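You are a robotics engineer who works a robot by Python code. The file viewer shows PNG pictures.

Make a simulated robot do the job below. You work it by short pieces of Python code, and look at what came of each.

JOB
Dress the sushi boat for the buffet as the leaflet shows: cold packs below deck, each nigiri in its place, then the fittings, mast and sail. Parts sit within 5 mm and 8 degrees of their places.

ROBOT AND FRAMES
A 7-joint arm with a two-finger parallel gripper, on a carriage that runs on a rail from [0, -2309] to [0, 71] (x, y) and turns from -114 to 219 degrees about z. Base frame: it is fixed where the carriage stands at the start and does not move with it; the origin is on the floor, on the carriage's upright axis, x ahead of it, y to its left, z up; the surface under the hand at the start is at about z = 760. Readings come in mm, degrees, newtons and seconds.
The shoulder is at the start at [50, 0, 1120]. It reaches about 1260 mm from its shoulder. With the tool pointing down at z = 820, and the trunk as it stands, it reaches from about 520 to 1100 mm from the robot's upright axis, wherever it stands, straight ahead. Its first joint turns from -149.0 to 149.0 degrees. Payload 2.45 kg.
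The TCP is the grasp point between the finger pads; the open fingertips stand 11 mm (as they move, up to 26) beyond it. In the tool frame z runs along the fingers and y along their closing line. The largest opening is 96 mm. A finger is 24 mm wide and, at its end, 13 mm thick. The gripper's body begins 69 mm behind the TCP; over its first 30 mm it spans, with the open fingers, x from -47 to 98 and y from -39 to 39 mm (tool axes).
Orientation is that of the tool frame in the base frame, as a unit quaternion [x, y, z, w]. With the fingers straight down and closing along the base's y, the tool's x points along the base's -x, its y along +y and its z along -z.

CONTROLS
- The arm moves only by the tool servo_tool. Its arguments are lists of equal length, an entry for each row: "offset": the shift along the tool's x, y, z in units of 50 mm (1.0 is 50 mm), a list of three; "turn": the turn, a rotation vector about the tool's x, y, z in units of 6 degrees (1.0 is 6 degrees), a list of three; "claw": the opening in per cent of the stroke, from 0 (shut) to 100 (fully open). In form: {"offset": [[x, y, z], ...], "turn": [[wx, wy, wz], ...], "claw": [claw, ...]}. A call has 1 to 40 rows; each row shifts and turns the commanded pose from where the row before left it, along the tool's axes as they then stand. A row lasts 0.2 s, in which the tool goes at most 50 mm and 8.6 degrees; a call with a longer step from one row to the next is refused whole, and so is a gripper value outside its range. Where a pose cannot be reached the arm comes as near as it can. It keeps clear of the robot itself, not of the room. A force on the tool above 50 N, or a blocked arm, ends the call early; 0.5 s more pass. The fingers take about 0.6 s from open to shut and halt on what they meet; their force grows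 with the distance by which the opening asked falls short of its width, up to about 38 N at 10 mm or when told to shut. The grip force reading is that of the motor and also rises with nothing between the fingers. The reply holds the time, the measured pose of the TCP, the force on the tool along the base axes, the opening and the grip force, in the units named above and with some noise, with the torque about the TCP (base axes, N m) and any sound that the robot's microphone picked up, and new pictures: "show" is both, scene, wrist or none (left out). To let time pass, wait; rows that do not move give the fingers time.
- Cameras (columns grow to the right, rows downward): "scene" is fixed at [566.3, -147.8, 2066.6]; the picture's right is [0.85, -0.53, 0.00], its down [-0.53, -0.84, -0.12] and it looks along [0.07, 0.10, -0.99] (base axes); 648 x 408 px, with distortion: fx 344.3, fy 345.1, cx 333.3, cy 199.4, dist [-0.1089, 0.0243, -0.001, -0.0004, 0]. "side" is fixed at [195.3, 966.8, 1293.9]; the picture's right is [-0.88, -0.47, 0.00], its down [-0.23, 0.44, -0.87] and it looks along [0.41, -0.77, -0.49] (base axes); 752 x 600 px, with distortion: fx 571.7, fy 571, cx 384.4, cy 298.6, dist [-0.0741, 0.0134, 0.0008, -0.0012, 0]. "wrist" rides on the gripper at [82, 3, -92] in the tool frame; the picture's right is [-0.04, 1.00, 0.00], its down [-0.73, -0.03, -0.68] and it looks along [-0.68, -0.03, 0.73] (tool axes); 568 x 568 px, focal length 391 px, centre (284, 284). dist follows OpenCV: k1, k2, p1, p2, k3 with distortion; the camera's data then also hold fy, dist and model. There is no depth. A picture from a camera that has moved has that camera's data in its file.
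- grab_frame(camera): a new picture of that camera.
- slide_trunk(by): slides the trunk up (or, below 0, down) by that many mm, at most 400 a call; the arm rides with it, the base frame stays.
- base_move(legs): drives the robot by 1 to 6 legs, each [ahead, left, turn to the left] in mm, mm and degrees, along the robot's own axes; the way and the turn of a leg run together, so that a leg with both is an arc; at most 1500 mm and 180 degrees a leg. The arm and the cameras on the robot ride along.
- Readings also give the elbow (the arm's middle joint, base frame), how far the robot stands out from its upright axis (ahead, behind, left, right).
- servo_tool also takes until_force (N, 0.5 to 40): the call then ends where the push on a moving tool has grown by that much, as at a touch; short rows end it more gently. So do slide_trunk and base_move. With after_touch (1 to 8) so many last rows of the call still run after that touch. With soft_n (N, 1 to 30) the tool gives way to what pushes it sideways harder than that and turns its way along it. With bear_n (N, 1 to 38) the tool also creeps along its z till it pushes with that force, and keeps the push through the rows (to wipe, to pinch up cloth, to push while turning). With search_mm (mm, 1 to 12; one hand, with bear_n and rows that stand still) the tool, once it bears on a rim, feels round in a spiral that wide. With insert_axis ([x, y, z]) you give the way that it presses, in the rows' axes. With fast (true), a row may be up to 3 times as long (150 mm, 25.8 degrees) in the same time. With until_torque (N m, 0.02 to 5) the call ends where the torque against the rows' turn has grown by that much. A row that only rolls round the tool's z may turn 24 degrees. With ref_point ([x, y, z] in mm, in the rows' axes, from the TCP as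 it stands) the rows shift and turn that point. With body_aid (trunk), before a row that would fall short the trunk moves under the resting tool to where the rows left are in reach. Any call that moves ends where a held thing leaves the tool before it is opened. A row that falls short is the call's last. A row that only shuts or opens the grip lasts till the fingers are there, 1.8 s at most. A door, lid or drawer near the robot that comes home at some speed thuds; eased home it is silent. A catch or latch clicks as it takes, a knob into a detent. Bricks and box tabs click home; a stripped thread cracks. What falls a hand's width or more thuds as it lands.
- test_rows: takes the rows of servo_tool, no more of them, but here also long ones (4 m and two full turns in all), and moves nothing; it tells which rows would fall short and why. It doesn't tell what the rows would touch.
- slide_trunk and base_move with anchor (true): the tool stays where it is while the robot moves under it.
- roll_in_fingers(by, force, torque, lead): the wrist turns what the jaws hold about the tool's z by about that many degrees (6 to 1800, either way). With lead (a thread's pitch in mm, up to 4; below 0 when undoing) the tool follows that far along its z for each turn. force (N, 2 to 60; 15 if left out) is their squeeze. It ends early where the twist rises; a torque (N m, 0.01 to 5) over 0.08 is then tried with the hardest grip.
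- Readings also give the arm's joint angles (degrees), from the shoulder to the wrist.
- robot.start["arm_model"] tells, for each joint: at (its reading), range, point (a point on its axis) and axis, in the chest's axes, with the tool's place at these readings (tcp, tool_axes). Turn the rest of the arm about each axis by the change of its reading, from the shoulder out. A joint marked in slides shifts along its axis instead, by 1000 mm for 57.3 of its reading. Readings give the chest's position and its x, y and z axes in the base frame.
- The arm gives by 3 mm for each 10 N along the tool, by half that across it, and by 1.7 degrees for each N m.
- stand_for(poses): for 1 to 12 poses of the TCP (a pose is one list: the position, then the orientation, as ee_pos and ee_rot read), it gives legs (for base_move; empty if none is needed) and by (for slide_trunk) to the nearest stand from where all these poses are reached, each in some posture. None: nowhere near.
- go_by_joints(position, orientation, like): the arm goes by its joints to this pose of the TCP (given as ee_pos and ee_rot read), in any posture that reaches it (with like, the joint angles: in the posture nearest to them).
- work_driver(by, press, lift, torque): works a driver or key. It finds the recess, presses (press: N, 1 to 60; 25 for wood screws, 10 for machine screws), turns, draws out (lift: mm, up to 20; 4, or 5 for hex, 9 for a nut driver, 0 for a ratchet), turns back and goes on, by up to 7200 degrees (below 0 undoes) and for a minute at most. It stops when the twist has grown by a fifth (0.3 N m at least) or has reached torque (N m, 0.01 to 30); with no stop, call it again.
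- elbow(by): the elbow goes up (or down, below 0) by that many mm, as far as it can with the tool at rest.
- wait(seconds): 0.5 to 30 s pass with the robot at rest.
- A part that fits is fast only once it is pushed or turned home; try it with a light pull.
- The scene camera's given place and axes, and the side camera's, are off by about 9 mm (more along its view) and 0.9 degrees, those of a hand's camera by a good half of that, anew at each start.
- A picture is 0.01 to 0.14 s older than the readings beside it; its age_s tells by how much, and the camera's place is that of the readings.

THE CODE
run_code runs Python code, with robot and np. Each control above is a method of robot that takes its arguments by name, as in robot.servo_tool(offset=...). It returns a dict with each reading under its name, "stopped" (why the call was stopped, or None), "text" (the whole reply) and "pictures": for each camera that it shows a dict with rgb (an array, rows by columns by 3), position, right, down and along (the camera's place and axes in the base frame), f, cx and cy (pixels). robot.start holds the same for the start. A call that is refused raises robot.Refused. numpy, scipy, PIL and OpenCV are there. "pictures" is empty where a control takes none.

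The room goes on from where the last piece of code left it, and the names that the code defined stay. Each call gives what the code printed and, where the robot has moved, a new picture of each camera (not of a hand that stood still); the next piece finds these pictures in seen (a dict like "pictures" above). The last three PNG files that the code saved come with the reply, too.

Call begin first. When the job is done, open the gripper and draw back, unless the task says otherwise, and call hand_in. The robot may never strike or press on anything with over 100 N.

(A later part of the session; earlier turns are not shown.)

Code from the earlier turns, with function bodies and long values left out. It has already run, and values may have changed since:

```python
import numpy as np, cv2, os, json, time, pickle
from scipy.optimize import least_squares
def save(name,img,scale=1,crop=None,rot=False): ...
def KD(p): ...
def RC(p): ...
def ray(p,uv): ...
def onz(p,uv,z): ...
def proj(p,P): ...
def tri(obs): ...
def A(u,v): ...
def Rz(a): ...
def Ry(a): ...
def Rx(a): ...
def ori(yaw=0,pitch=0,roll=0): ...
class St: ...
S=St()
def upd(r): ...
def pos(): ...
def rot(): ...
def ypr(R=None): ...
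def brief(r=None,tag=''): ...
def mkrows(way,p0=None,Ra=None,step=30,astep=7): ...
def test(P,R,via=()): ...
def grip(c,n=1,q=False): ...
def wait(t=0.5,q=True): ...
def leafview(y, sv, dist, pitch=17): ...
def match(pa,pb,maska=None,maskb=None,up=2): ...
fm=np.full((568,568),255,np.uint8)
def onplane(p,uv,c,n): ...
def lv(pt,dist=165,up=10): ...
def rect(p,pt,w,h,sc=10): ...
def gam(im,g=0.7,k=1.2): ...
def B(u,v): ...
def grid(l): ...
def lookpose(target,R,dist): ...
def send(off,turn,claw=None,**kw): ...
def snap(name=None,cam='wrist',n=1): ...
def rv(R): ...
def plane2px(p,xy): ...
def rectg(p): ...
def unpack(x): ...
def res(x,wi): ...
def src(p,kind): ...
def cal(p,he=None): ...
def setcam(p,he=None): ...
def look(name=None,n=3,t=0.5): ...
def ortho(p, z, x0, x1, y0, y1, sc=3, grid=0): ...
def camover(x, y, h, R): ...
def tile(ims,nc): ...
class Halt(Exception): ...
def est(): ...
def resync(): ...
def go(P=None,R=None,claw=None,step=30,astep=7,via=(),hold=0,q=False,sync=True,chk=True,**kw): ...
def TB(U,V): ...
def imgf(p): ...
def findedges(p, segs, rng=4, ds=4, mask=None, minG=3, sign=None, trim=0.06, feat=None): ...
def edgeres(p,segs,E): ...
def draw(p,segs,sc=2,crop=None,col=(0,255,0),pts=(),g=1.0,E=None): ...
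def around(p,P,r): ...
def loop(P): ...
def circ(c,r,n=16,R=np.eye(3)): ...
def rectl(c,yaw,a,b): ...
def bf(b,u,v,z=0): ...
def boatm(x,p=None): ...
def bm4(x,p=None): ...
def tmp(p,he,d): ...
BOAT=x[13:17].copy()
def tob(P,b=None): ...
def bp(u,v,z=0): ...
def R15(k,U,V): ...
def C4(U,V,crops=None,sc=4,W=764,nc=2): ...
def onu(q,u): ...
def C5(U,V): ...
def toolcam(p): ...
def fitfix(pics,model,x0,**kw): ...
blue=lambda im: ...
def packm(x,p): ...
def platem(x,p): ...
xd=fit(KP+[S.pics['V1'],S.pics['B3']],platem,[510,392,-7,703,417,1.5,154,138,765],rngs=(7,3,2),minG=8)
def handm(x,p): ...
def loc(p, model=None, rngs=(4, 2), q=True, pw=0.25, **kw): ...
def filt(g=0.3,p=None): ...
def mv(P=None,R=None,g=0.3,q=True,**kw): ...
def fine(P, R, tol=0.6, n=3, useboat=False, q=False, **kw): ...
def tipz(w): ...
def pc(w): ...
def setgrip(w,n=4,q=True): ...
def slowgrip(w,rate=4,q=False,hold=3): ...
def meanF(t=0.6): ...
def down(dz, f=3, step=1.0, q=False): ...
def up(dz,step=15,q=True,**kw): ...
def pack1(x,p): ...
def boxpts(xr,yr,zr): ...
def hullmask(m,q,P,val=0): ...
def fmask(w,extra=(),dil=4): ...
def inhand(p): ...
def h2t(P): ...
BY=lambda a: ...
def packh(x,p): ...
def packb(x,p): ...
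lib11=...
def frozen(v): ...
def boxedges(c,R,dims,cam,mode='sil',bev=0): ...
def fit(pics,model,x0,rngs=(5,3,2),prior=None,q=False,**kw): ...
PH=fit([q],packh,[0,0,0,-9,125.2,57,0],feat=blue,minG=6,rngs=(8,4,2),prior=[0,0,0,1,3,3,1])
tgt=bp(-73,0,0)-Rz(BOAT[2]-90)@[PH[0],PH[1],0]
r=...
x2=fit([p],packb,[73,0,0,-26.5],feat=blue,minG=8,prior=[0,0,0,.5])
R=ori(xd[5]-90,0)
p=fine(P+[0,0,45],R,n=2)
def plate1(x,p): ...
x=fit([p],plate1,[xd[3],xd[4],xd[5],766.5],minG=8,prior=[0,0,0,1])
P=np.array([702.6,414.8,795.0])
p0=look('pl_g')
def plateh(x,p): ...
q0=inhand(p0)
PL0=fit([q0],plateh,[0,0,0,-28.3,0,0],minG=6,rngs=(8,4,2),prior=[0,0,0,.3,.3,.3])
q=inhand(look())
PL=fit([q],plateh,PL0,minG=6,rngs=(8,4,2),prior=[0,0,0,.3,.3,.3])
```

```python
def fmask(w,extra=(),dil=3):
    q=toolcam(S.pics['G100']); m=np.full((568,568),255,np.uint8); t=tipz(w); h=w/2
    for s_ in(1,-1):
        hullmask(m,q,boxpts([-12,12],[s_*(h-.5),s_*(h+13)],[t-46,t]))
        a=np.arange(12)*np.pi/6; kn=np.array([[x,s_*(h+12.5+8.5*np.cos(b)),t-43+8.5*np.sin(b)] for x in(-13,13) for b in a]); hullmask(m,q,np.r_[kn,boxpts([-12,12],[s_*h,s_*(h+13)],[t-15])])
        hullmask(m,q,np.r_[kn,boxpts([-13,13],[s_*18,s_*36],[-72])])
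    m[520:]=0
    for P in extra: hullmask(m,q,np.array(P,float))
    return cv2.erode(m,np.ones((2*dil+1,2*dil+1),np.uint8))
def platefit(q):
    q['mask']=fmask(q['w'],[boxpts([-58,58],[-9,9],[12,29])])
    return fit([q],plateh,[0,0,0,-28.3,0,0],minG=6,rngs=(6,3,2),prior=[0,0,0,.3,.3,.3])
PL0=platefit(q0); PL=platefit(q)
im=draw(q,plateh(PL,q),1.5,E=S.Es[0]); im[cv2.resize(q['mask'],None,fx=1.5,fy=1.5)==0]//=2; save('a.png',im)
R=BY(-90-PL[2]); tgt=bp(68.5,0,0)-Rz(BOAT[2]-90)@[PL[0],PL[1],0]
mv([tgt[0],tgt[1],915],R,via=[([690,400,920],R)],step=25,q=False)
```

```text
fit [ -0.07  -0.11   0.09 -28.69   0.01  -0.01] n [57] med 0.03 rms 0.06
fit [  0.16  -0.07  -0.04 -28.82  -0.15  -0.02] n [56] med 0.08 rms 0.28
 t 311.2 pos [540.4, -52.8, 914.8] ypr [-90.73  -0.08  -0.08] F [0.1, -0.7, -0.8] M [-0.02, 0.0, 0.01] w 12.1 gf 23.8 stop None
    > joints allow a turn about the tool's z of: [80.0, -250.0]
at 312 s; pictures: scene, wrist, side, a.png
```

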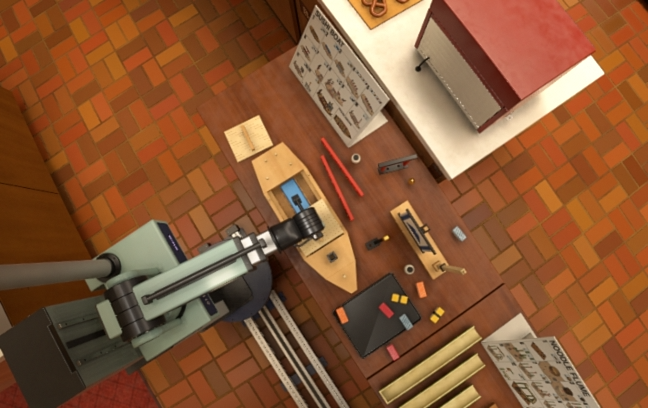

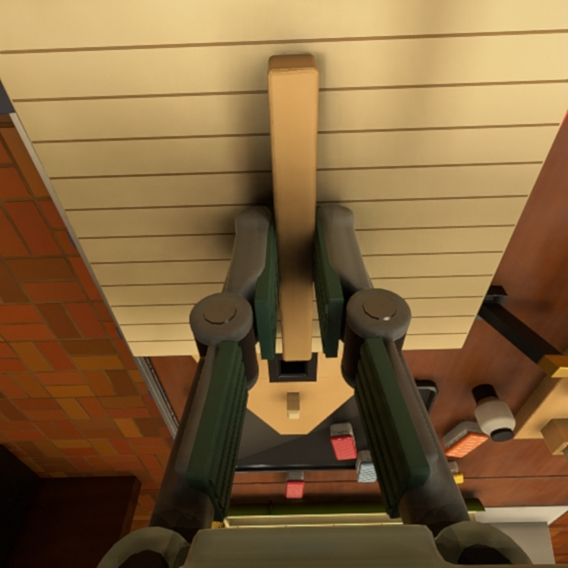

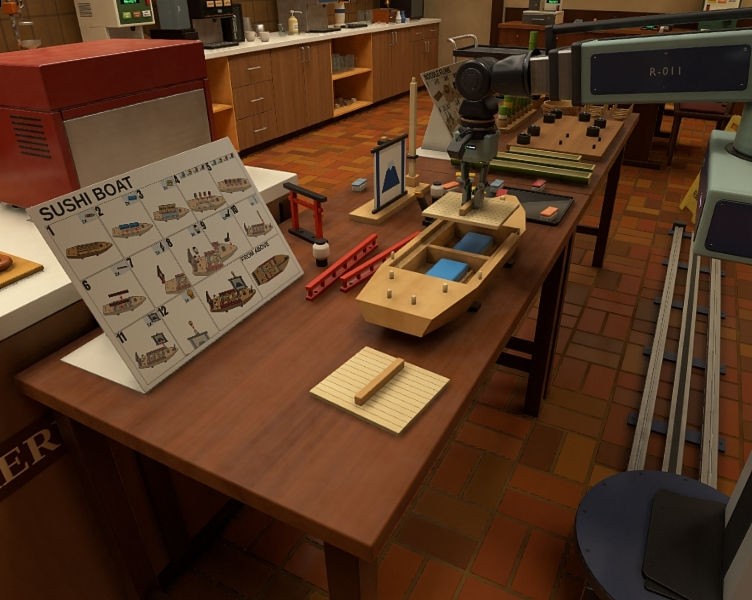

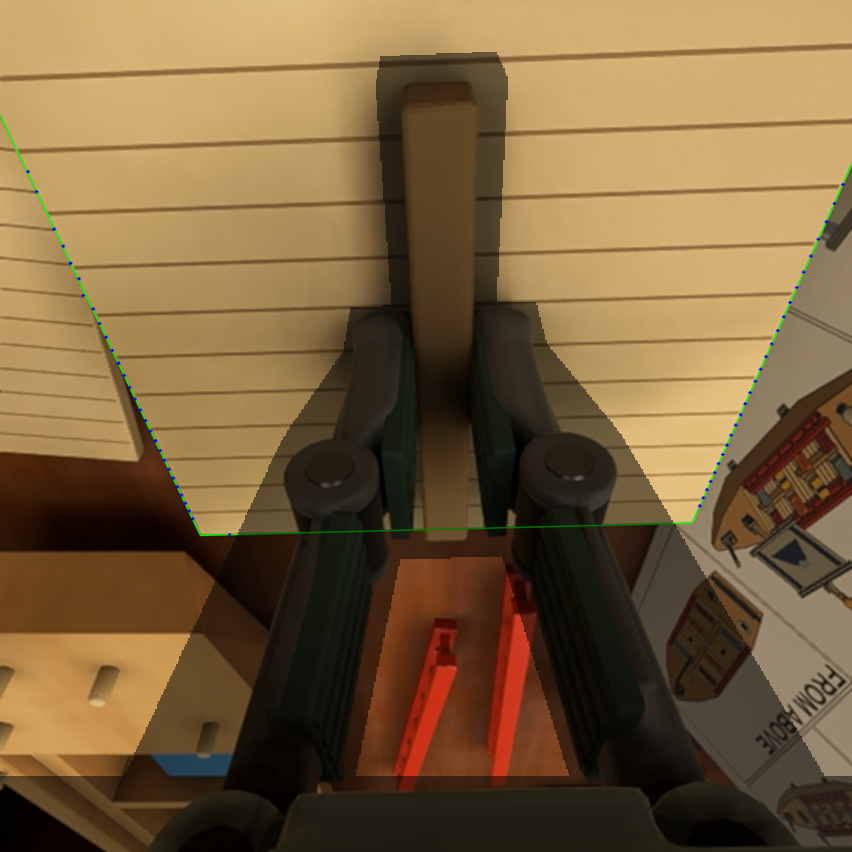

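```python
S.mask=fmask(12,[boxpts([-70,70],[-78,78],[28,35])],dil=2)
mv([tgt[0],tgt[1],880],R,step=10)
p=fine([tgt[0],tgt[1],868],R,useboat=True,step=4); print(p['d'],len(p['E']),p['med'],tob(p['T']))
hold=loop([bp(140,79),bp(140,-79),bp(-140,-79),bp(-140,79)])
save('a.png',draw(p,bm4(BOAT)+hold,2,E=p['E']))
```

```text
fine err [ 0.51  0.1  -0.17] [0.04 0.05 0.11] tries 0
[-0.14  1.17 -0.41  0.49  0.02 -0.41] 116 0.05915214888405662 [68.23  0.58 38.76]
at 315 s; pictures: scene, wrist, side, a.png
```

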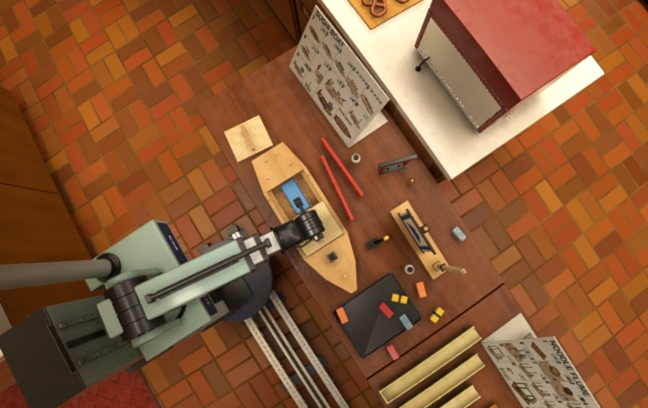

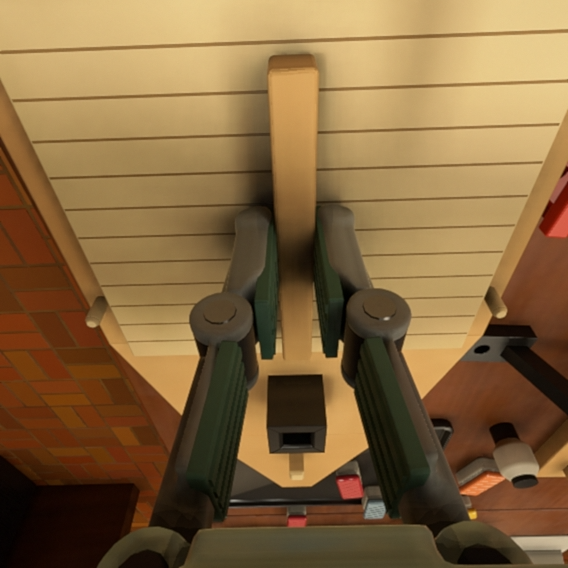

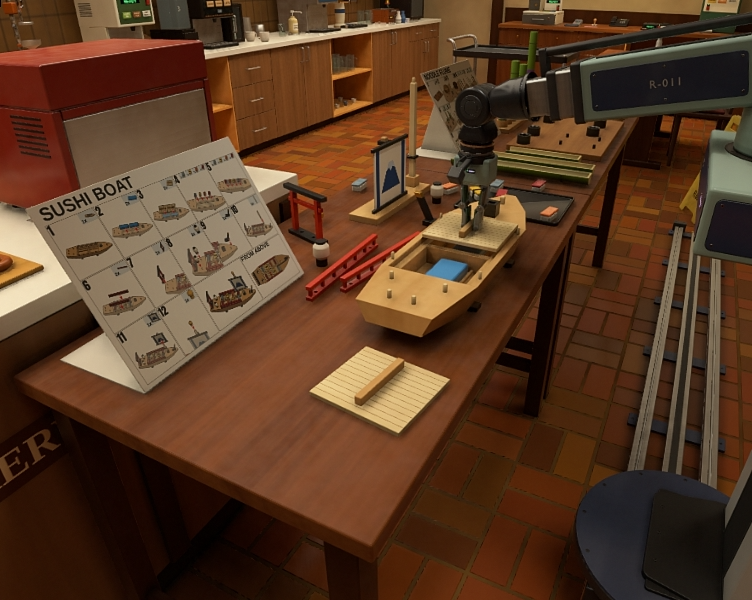

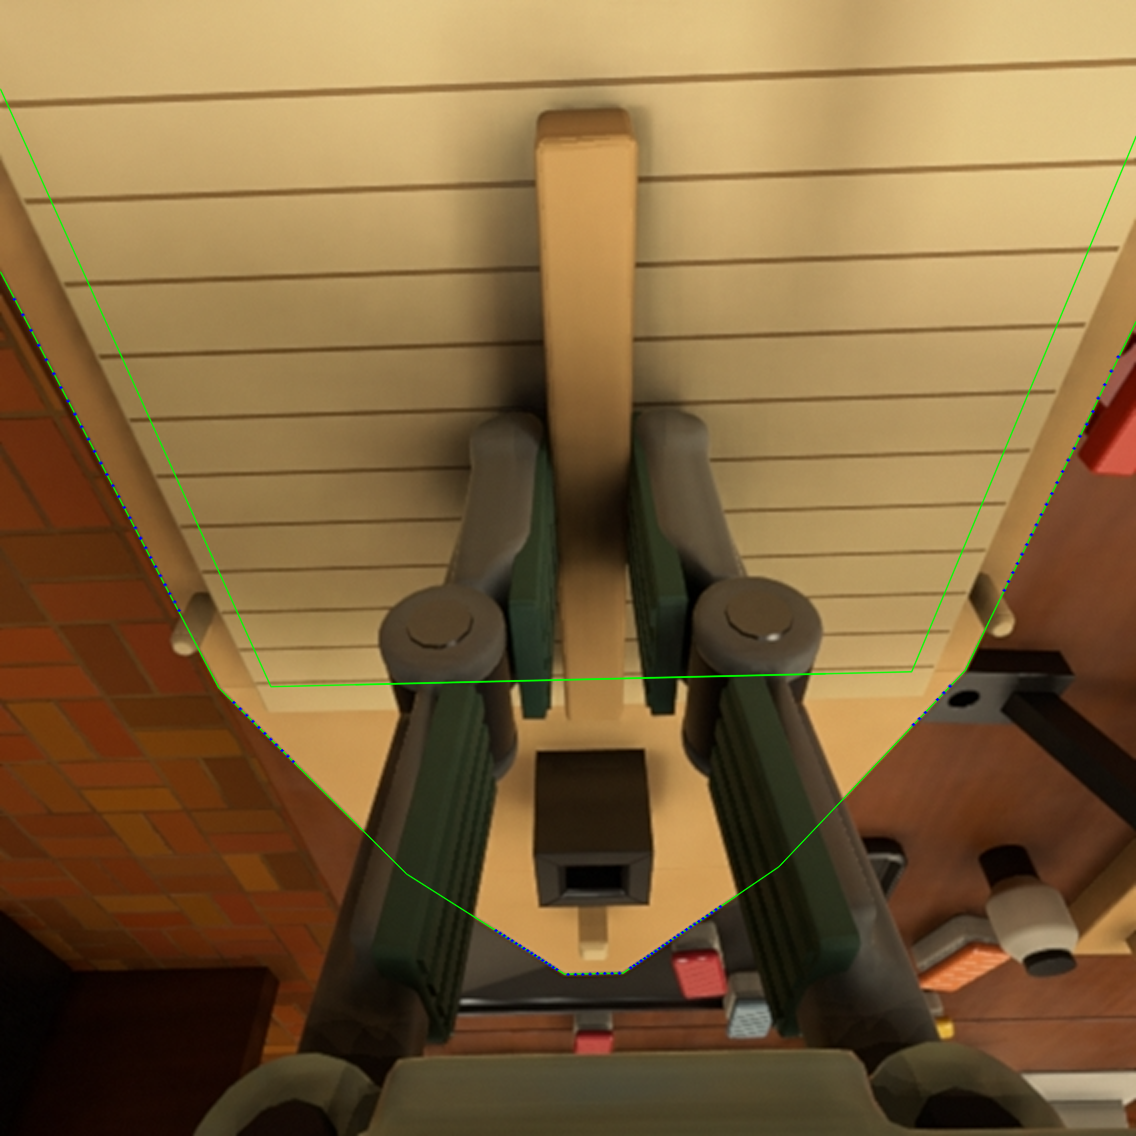

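```python
def where(tag=''):
    p=look(n=2); p['mask']=S.mask; p=loc(p); print(tag,'boat frame',tob(p['T']),'yaw',ypr(p['TR'])-[BOAT[2],0,0],'d',p['d'][:3],'n',len(p['E']),'F',S.last.get('mean force')); return p
r=down(12,f=2.5,step=1); p=where()
if not r['stopped']:
    d=bp(70.3,0,0)-p['T']; d[2]=0; mv(S.cp+d,S.cR,step=1,g=0); p=where()
    r=down(9,f=2.5,step=0.8); p=where()
```

```text
t 317.9 pos [539.6, -54.8, 856.1] ypr [-90.73  -0.08  -0.08] F [-0.1, 0.4, -0.2] M [-0.07, 0.03, -0.06] w 12.1 gf 22.8 stop None
    > joints allow a turn about the tool's z of: [80.0, -250.0]
 boat frame [68.25  0.92 26.13] yaw [-89.86  -0.01  -0.03] d [-0.47  0.9  -0.14] n 112 F [-0.2, -0.12, -0.93]
 boat frame [69.07  0.61 25.87] yaw [-89.84  -0.03  -0.12] d [0.79 1.33 0.15] n 112 F [-0.21, -0.4, -0.8]
 t 321.5 pos [539.2, -57.1, 853.3] ypr [-90.73  -0.08  -0.08] F [-0.2, 0.1, -0.9] M [-0.1, 0.0, -0.03] w 12.1 gf 24.0 stop stopped in row 7: the force on the tool changed by as much as was asked; the commanded pose now lies on the row's line, as far along as the tool got
    > joints allow a turn about the tool's z of: [80.0, -250.0]
    > stopped in row 7: the force on the tool changed by as much as was asked; the commanded pose now lies on the row's line, as far along as the tool got
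 boat frame [69.97  0.14 24.21] yaw [-89.83  -0.02  -0.09] d [-0.18  0.88  0.7 ] n 109 F [0.04, 0.36, 0.01]
at 322 s; pictures: scene, wrist, side
```

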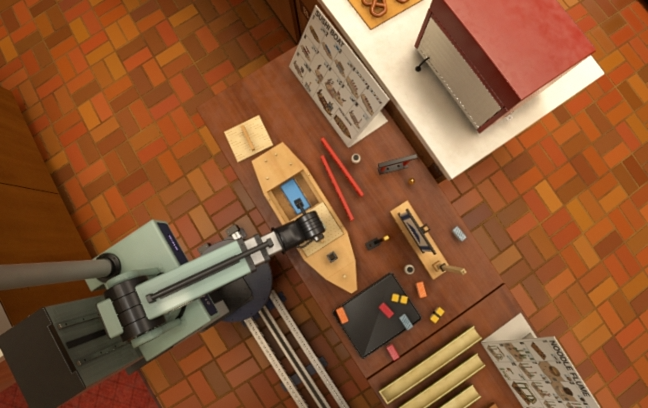

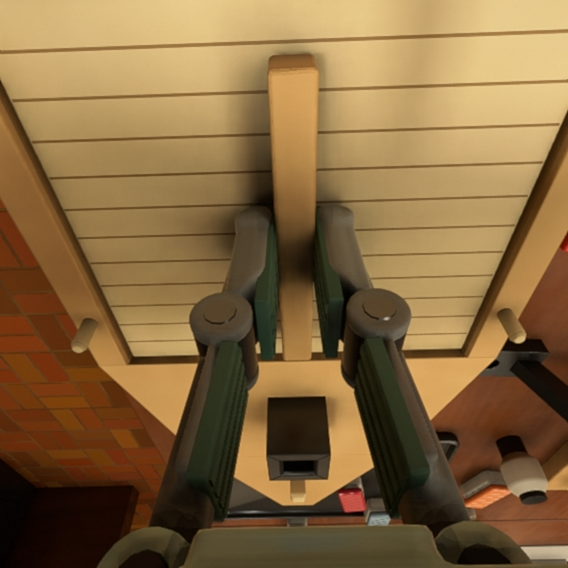

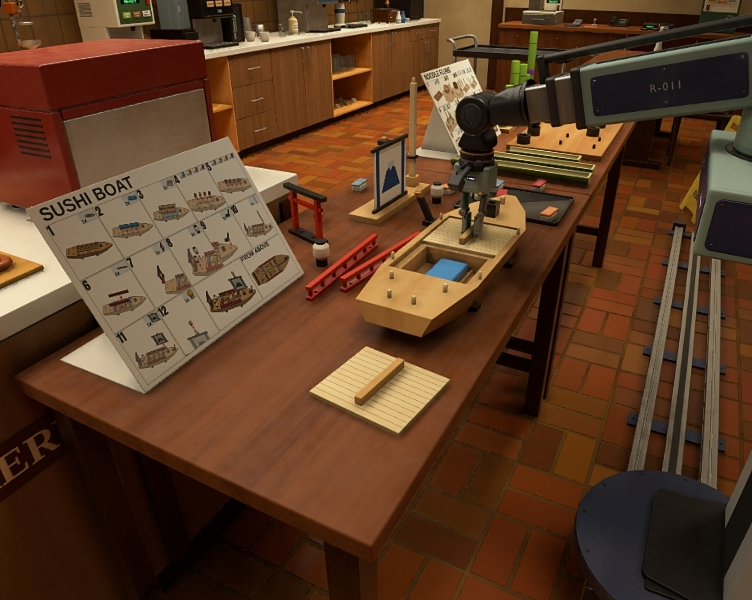

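```python
slowgrip(30,rate=4,q=True); up(15,step=5); up(70)
mv(bp(-20,0,105),R); p=look('pl1'); p['mask']=fmask(30); p=loc(p,q=False)
def plateb(x,p):
    c=bp(x[0],x[1],x[3]); return [(a,b,c-(a+b)/2) for a,b in rectl(c,BOAT[2]+x[2],154,138)]
x=fit([p],plateb,[70,0,0,-4.5],minG=5,rngs=(2,1.5),prior=[0,0,0,1]); save('a.png',draw(p,plateb(x,p),2,E=S.Es[0]))
R=ori(xd[2]-90,0); P=np.array([xd[0],xd[1],795.0])
mv(P+[0,0,110],R,claw=pc(35))
p=fine(P+[0,0,50],R,n=2,step=15); p['mask']=fmask(35,[boxpts([-58,58],[-9,9],[62,79])])
x=fit([p],plate1,[xd[0],xd[1],xd[2],766.5],minG=8,prior=[0,0,0,1])
```

```text
loc d [ 0.45 -1.19 -0.42  0.65 -0.07 -0.17] n 217 med 0.05
fit [70.99 -0.02  0.24 -4.86] n [80] med 0.14 rms 0.17
fine err [-0.19  0.58 -0.11] [-0.12 -0.18 -0.09] tries 1
fit [507.66 391.06  -6.98 766.4 ] n [72] med 0.03 rms 0.06
at 337 s; pictures: scene, wrist, side, a.png
```

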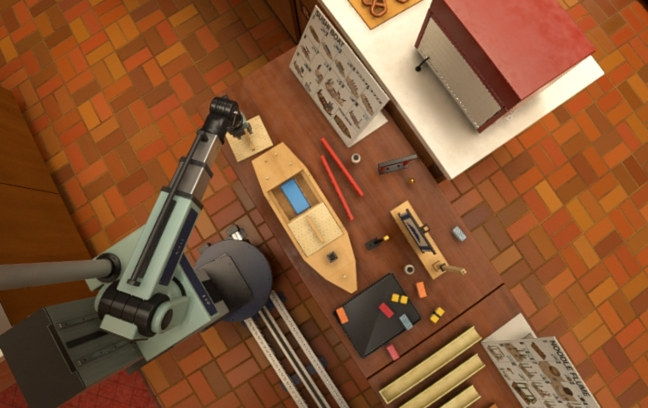

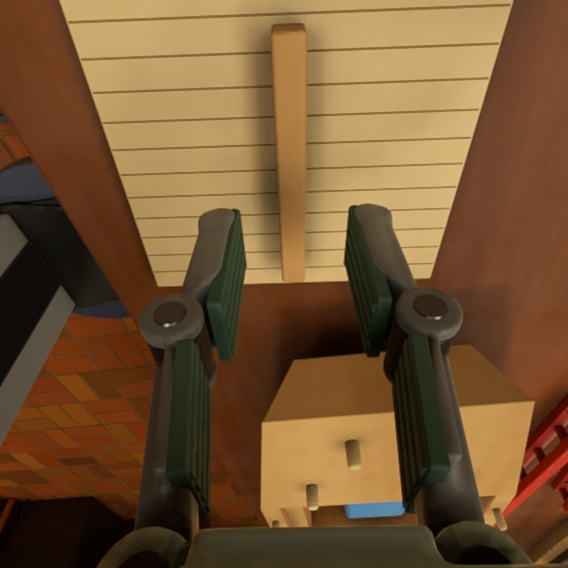

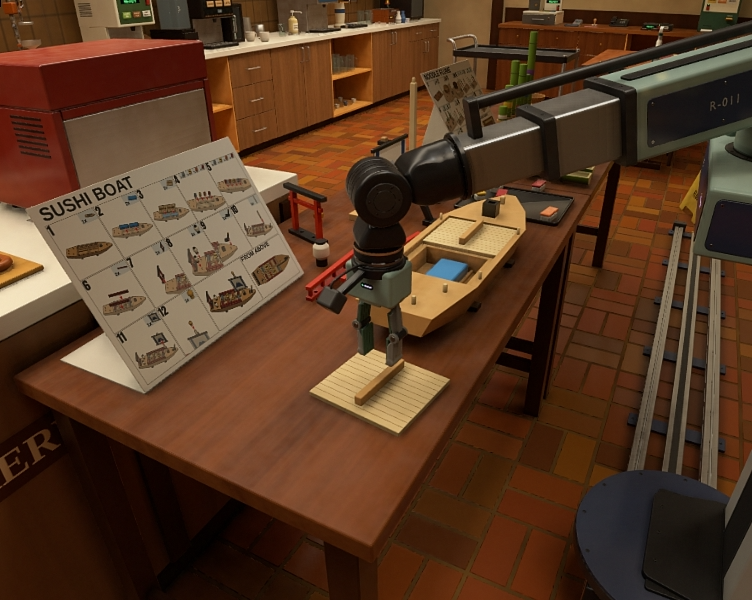

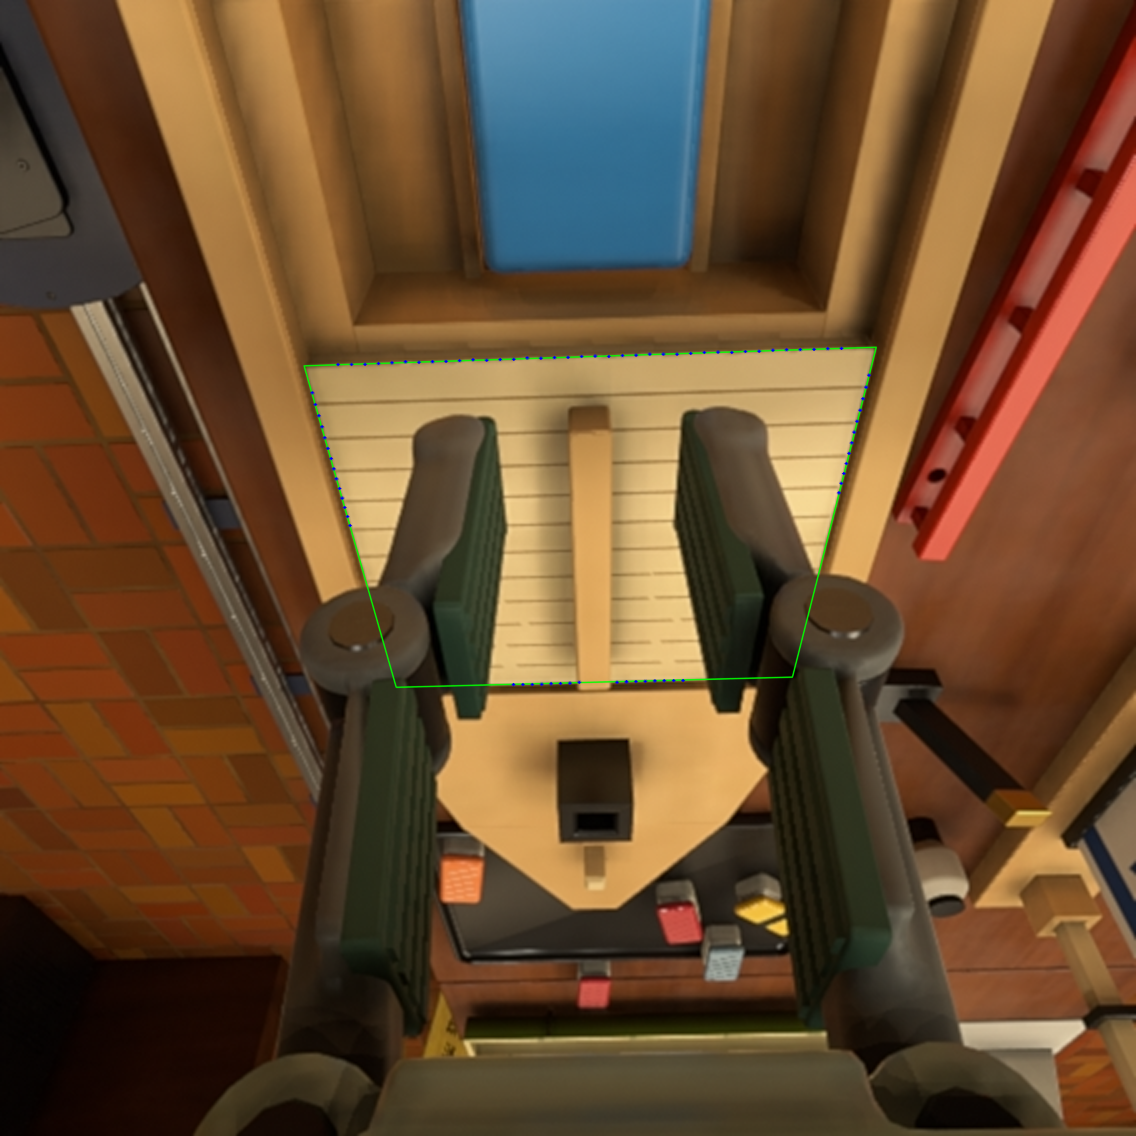

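```python
P=np.array([507.9,391.4,795.0])
mv(P+[0,0,12],R,step=12); mv(P,R,step=4,q=False)
slowgrip(16,rate=8,hold=1,q=True); slowgrip(0,rate=2.5)
p0=look('pl_g'); print(p0['T']); PL0=platefit(inhand(p0))
up(12,step=4); up(110); print('F',meanF())
q=inhand(look()); PL=platefit(q)
R=BY(-90-PL[2]); tgt=bp(-69.3,0,0)-Rz(BOAT[2]-90)@[PL[0],PL[1],0]
mv([tgt[0],tgt[1],915],R,step=25)
mv([tgt[0],tgt[1],880],R,step=10)
p=fine([tgt[0],tgt[1],868.5],R,useboat=True,step=4); print(p['d'],len(p['E']),p['med'],tob(p['T']))
```

```text
t 339.9 pos [507.8, 391.7, 793.9] ypr [-97.06  -0.07  -0.25] F [-0.2, 0.2, 0.2] M [0.02, 0.01, 0.02] w 34.9 gf 0.1 stop None
    > joints allow a turn about the tool's z of: [30.0, -310.0]
 t 344.2 pos [507.7, 391.6, 794.0] ypr [-97.06  -0.08  -0.09] F [0.2, -0.5, 0.4] M [0.04, 0.01, -0.03] w 11.9 gf 23.6 stop None
    > mean force: [0.01, -0.04, 0.13]
    > joints allow a turn about the tool's z of: [30.0, -310.0]
[507.75 391.06 794.13]
fit [  0.31   0.     0.04 -27.89  -0.09   0.01] n [57] med 0.02 rms 0.05
F [ 0.26 -0.14 -0.87]
fit [  0.38  -0.04   0.04 -27.88  -0.04   0.02] n [57] med 0.09 rms 0.24
fine err [-0.5  -0.73  0.09] [-0.09  0.12 -0.24] tries 3
[ 0.12 -0.63 -0.43 -0.29  0.01 -1.09] 154 0.08418149767015266 [-68.94  -0.45  39.52]
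at 359 s; pictures: scene, wrist, side
```

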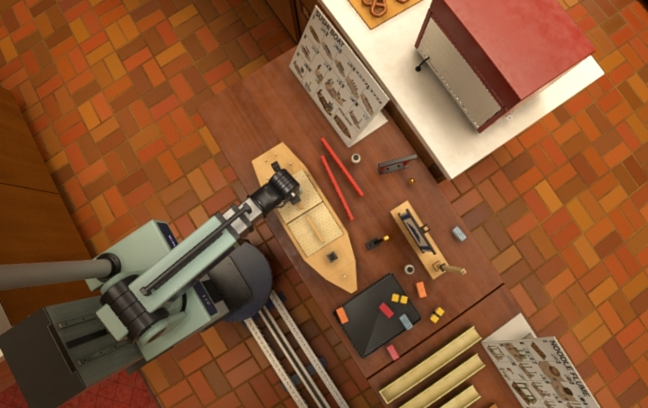

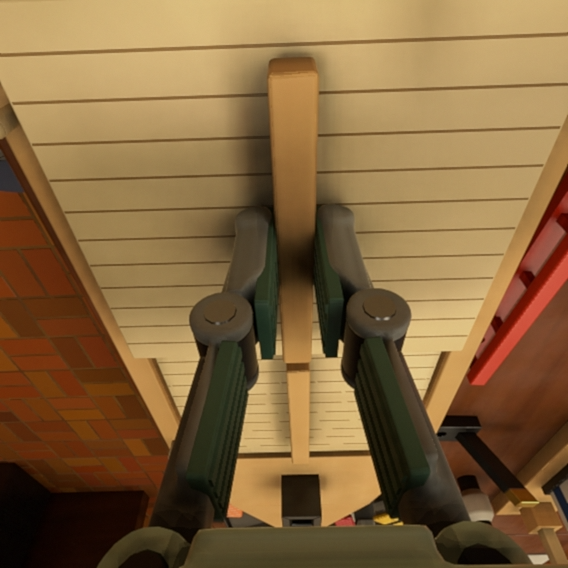

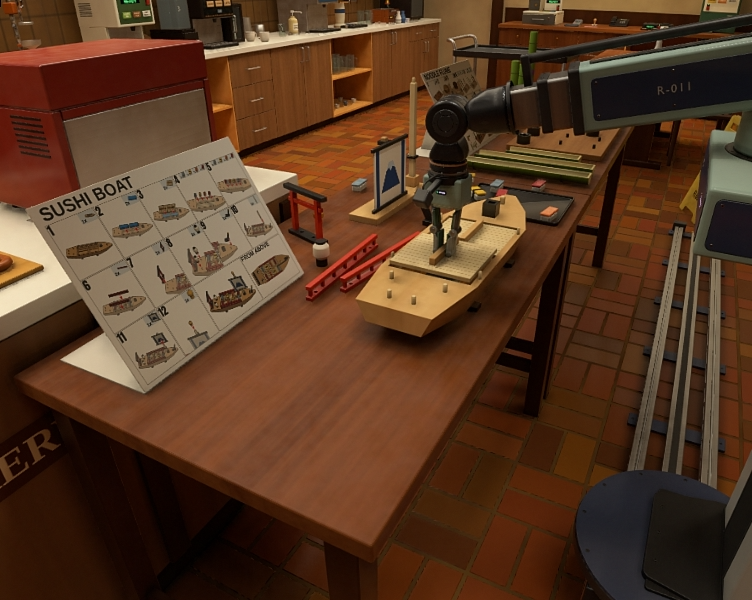

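```python
r=down(7.5,f=2.5,step=0.9); p=where()
if not r['stopped']:
    d=bp(-69.9,0,0)-p['T']; d[2]=0; mv(S.cp+d*0.8,S.cR,step=1,g=0); p=where()
    r=down(13,f=2.5,step=0.8); p=where()
```

```text
t 361.1 pos [539.7, 84.1, 862.3] ypr [-91.13   0.08  -0.08] F [0.2, -0.1, -1.2] M [-0.01, -0.01, -0.03] w 11.9 gf 23.2 stop None
    > joints allow a turn about the tool's z of: [70.0, -270.0]
 boat frame [-69.16  -0.39  32.94] yaw [-90.29   0.12  -0.05] d [ 0.48 -0.9  -0.46] n 133 F [-0.02, -0.01, -0.78]
 boat frame [-69.76   0.16  32.72] yaw [-90.25   0.11  -0.06] d [ 0.48 -0.73  0.27] n 132 F [0.28, -0.1, -0.53]
 t 366.1 pos [541.0, 85.0, 851.4] ypr [-91.13  -0.08  -0.08] F [-0.5, -0.4, 0.8] M [0.06, 0.03, -0.01] w 11.9 gf 23.2 stop stopped in row 15: the force on the tool changed by as much as was asked; the commanded pose now lies on the row's line, as far along as the tool got
    > joints allow a turn about the tool's z of: [70.0, -270.0]
    > stopped in row 15: the force on the tool changed by as much as was asked; the commanded pose now lies on the row's line, as far along as the tool got
 boat frame [-69.77   0.31  23.47] yaw [-90.24   0.    -0.08] d [-0.05 -0.79  1.09] n 115 F [-0.24, -0.05, 0.27]
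at 367 s; pictures: scene, wrist, side
```

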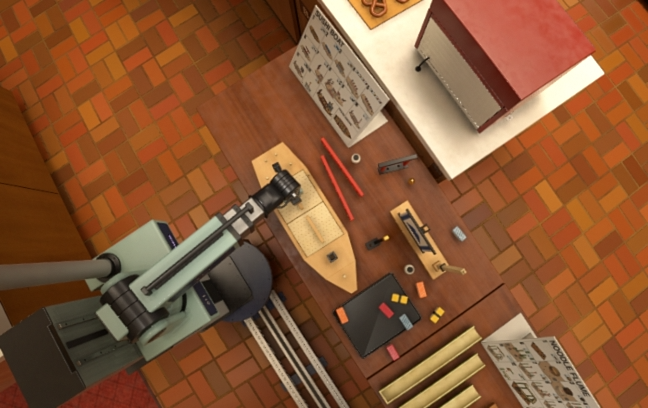

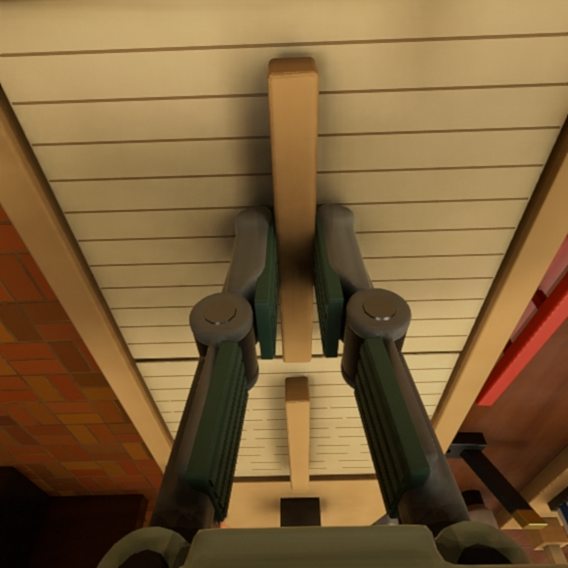

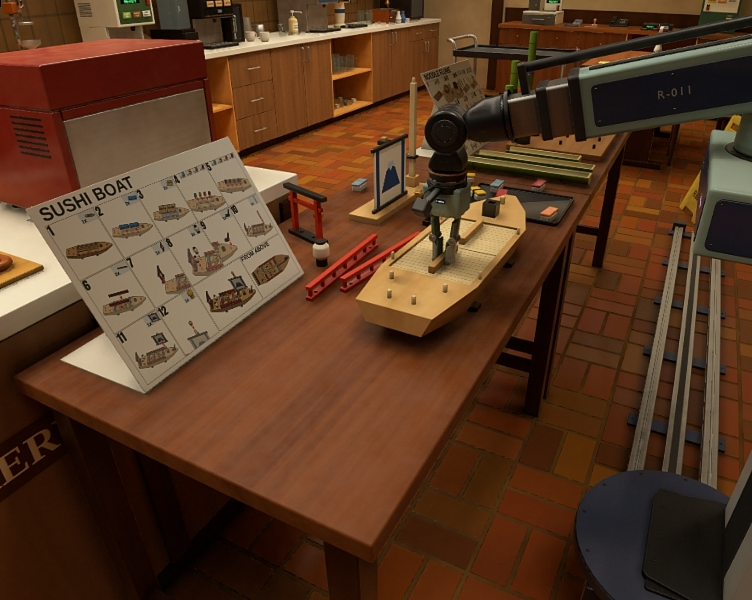

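```python
slowgrip(30,rate=4,q=True); up(15,step=5); up(80)
R=ori(-90,-15); mv(camover(540,150,1070,R),R,claw=100); p=look('pl2'); p['mask']=fm; p=loc(p,q=False)
x=fit([p],plateb,[-69.5,0,0,-4.5],minG=5,rngs=(1.5,1.2),prior=[0,0,0,1]); x2=fit([p],plateb,[70.5,0,0,-4.5],minG=5,rngs=(1.5,1.2),prior=[0,0,0,1])
L=[('N0',(480,-330,1040),ori(-90,-15)),('N1',(630,-400,1040),ori(-90,-15)),('N2',(620,-520,1040),ori(0,-15)),('N3',(470,-500,1040),ori(0,-15)),('N4',(660,-640,1040),ori(70,-15))]
for n,c,R in L:
    P=camover(*c,R); print(n,P); mv(P,R); p=look(n)
save('a.png',tile([draw(S.pics[n],[],1) for n in ['pl2','N0','N1','N2','N3','N4']],3))
save('b.png',tile([ortho(S.pics[n],785,400,820,-660,-340,2.4,50) for n in ['N1','N2','N3','N4']],2),0.9)
```

```text
loc d [-0.42  0.06 -0.09 -0.29  0.17  0.15] n 362 med 0.08
fit [-69.76   0.68  -0.09  -5.13] n [144] med 0.07 rms 0.1
fit [70.37 -0.03  0.18 -4.88] n [140] med 0.09 rms 0.13
N0 [ 482.36 -385.06  938.  ]
N1 [ 632.36 -455.06  938.  ]
N2 [ 675.06 -517.64  938.  ]
N3 [ 525.06 -497.64  938.  ]
N4 [ 676.61 -587.45  938.  ]
at 393 s; pictures: scene, wrist, side, a.png, b.png
```

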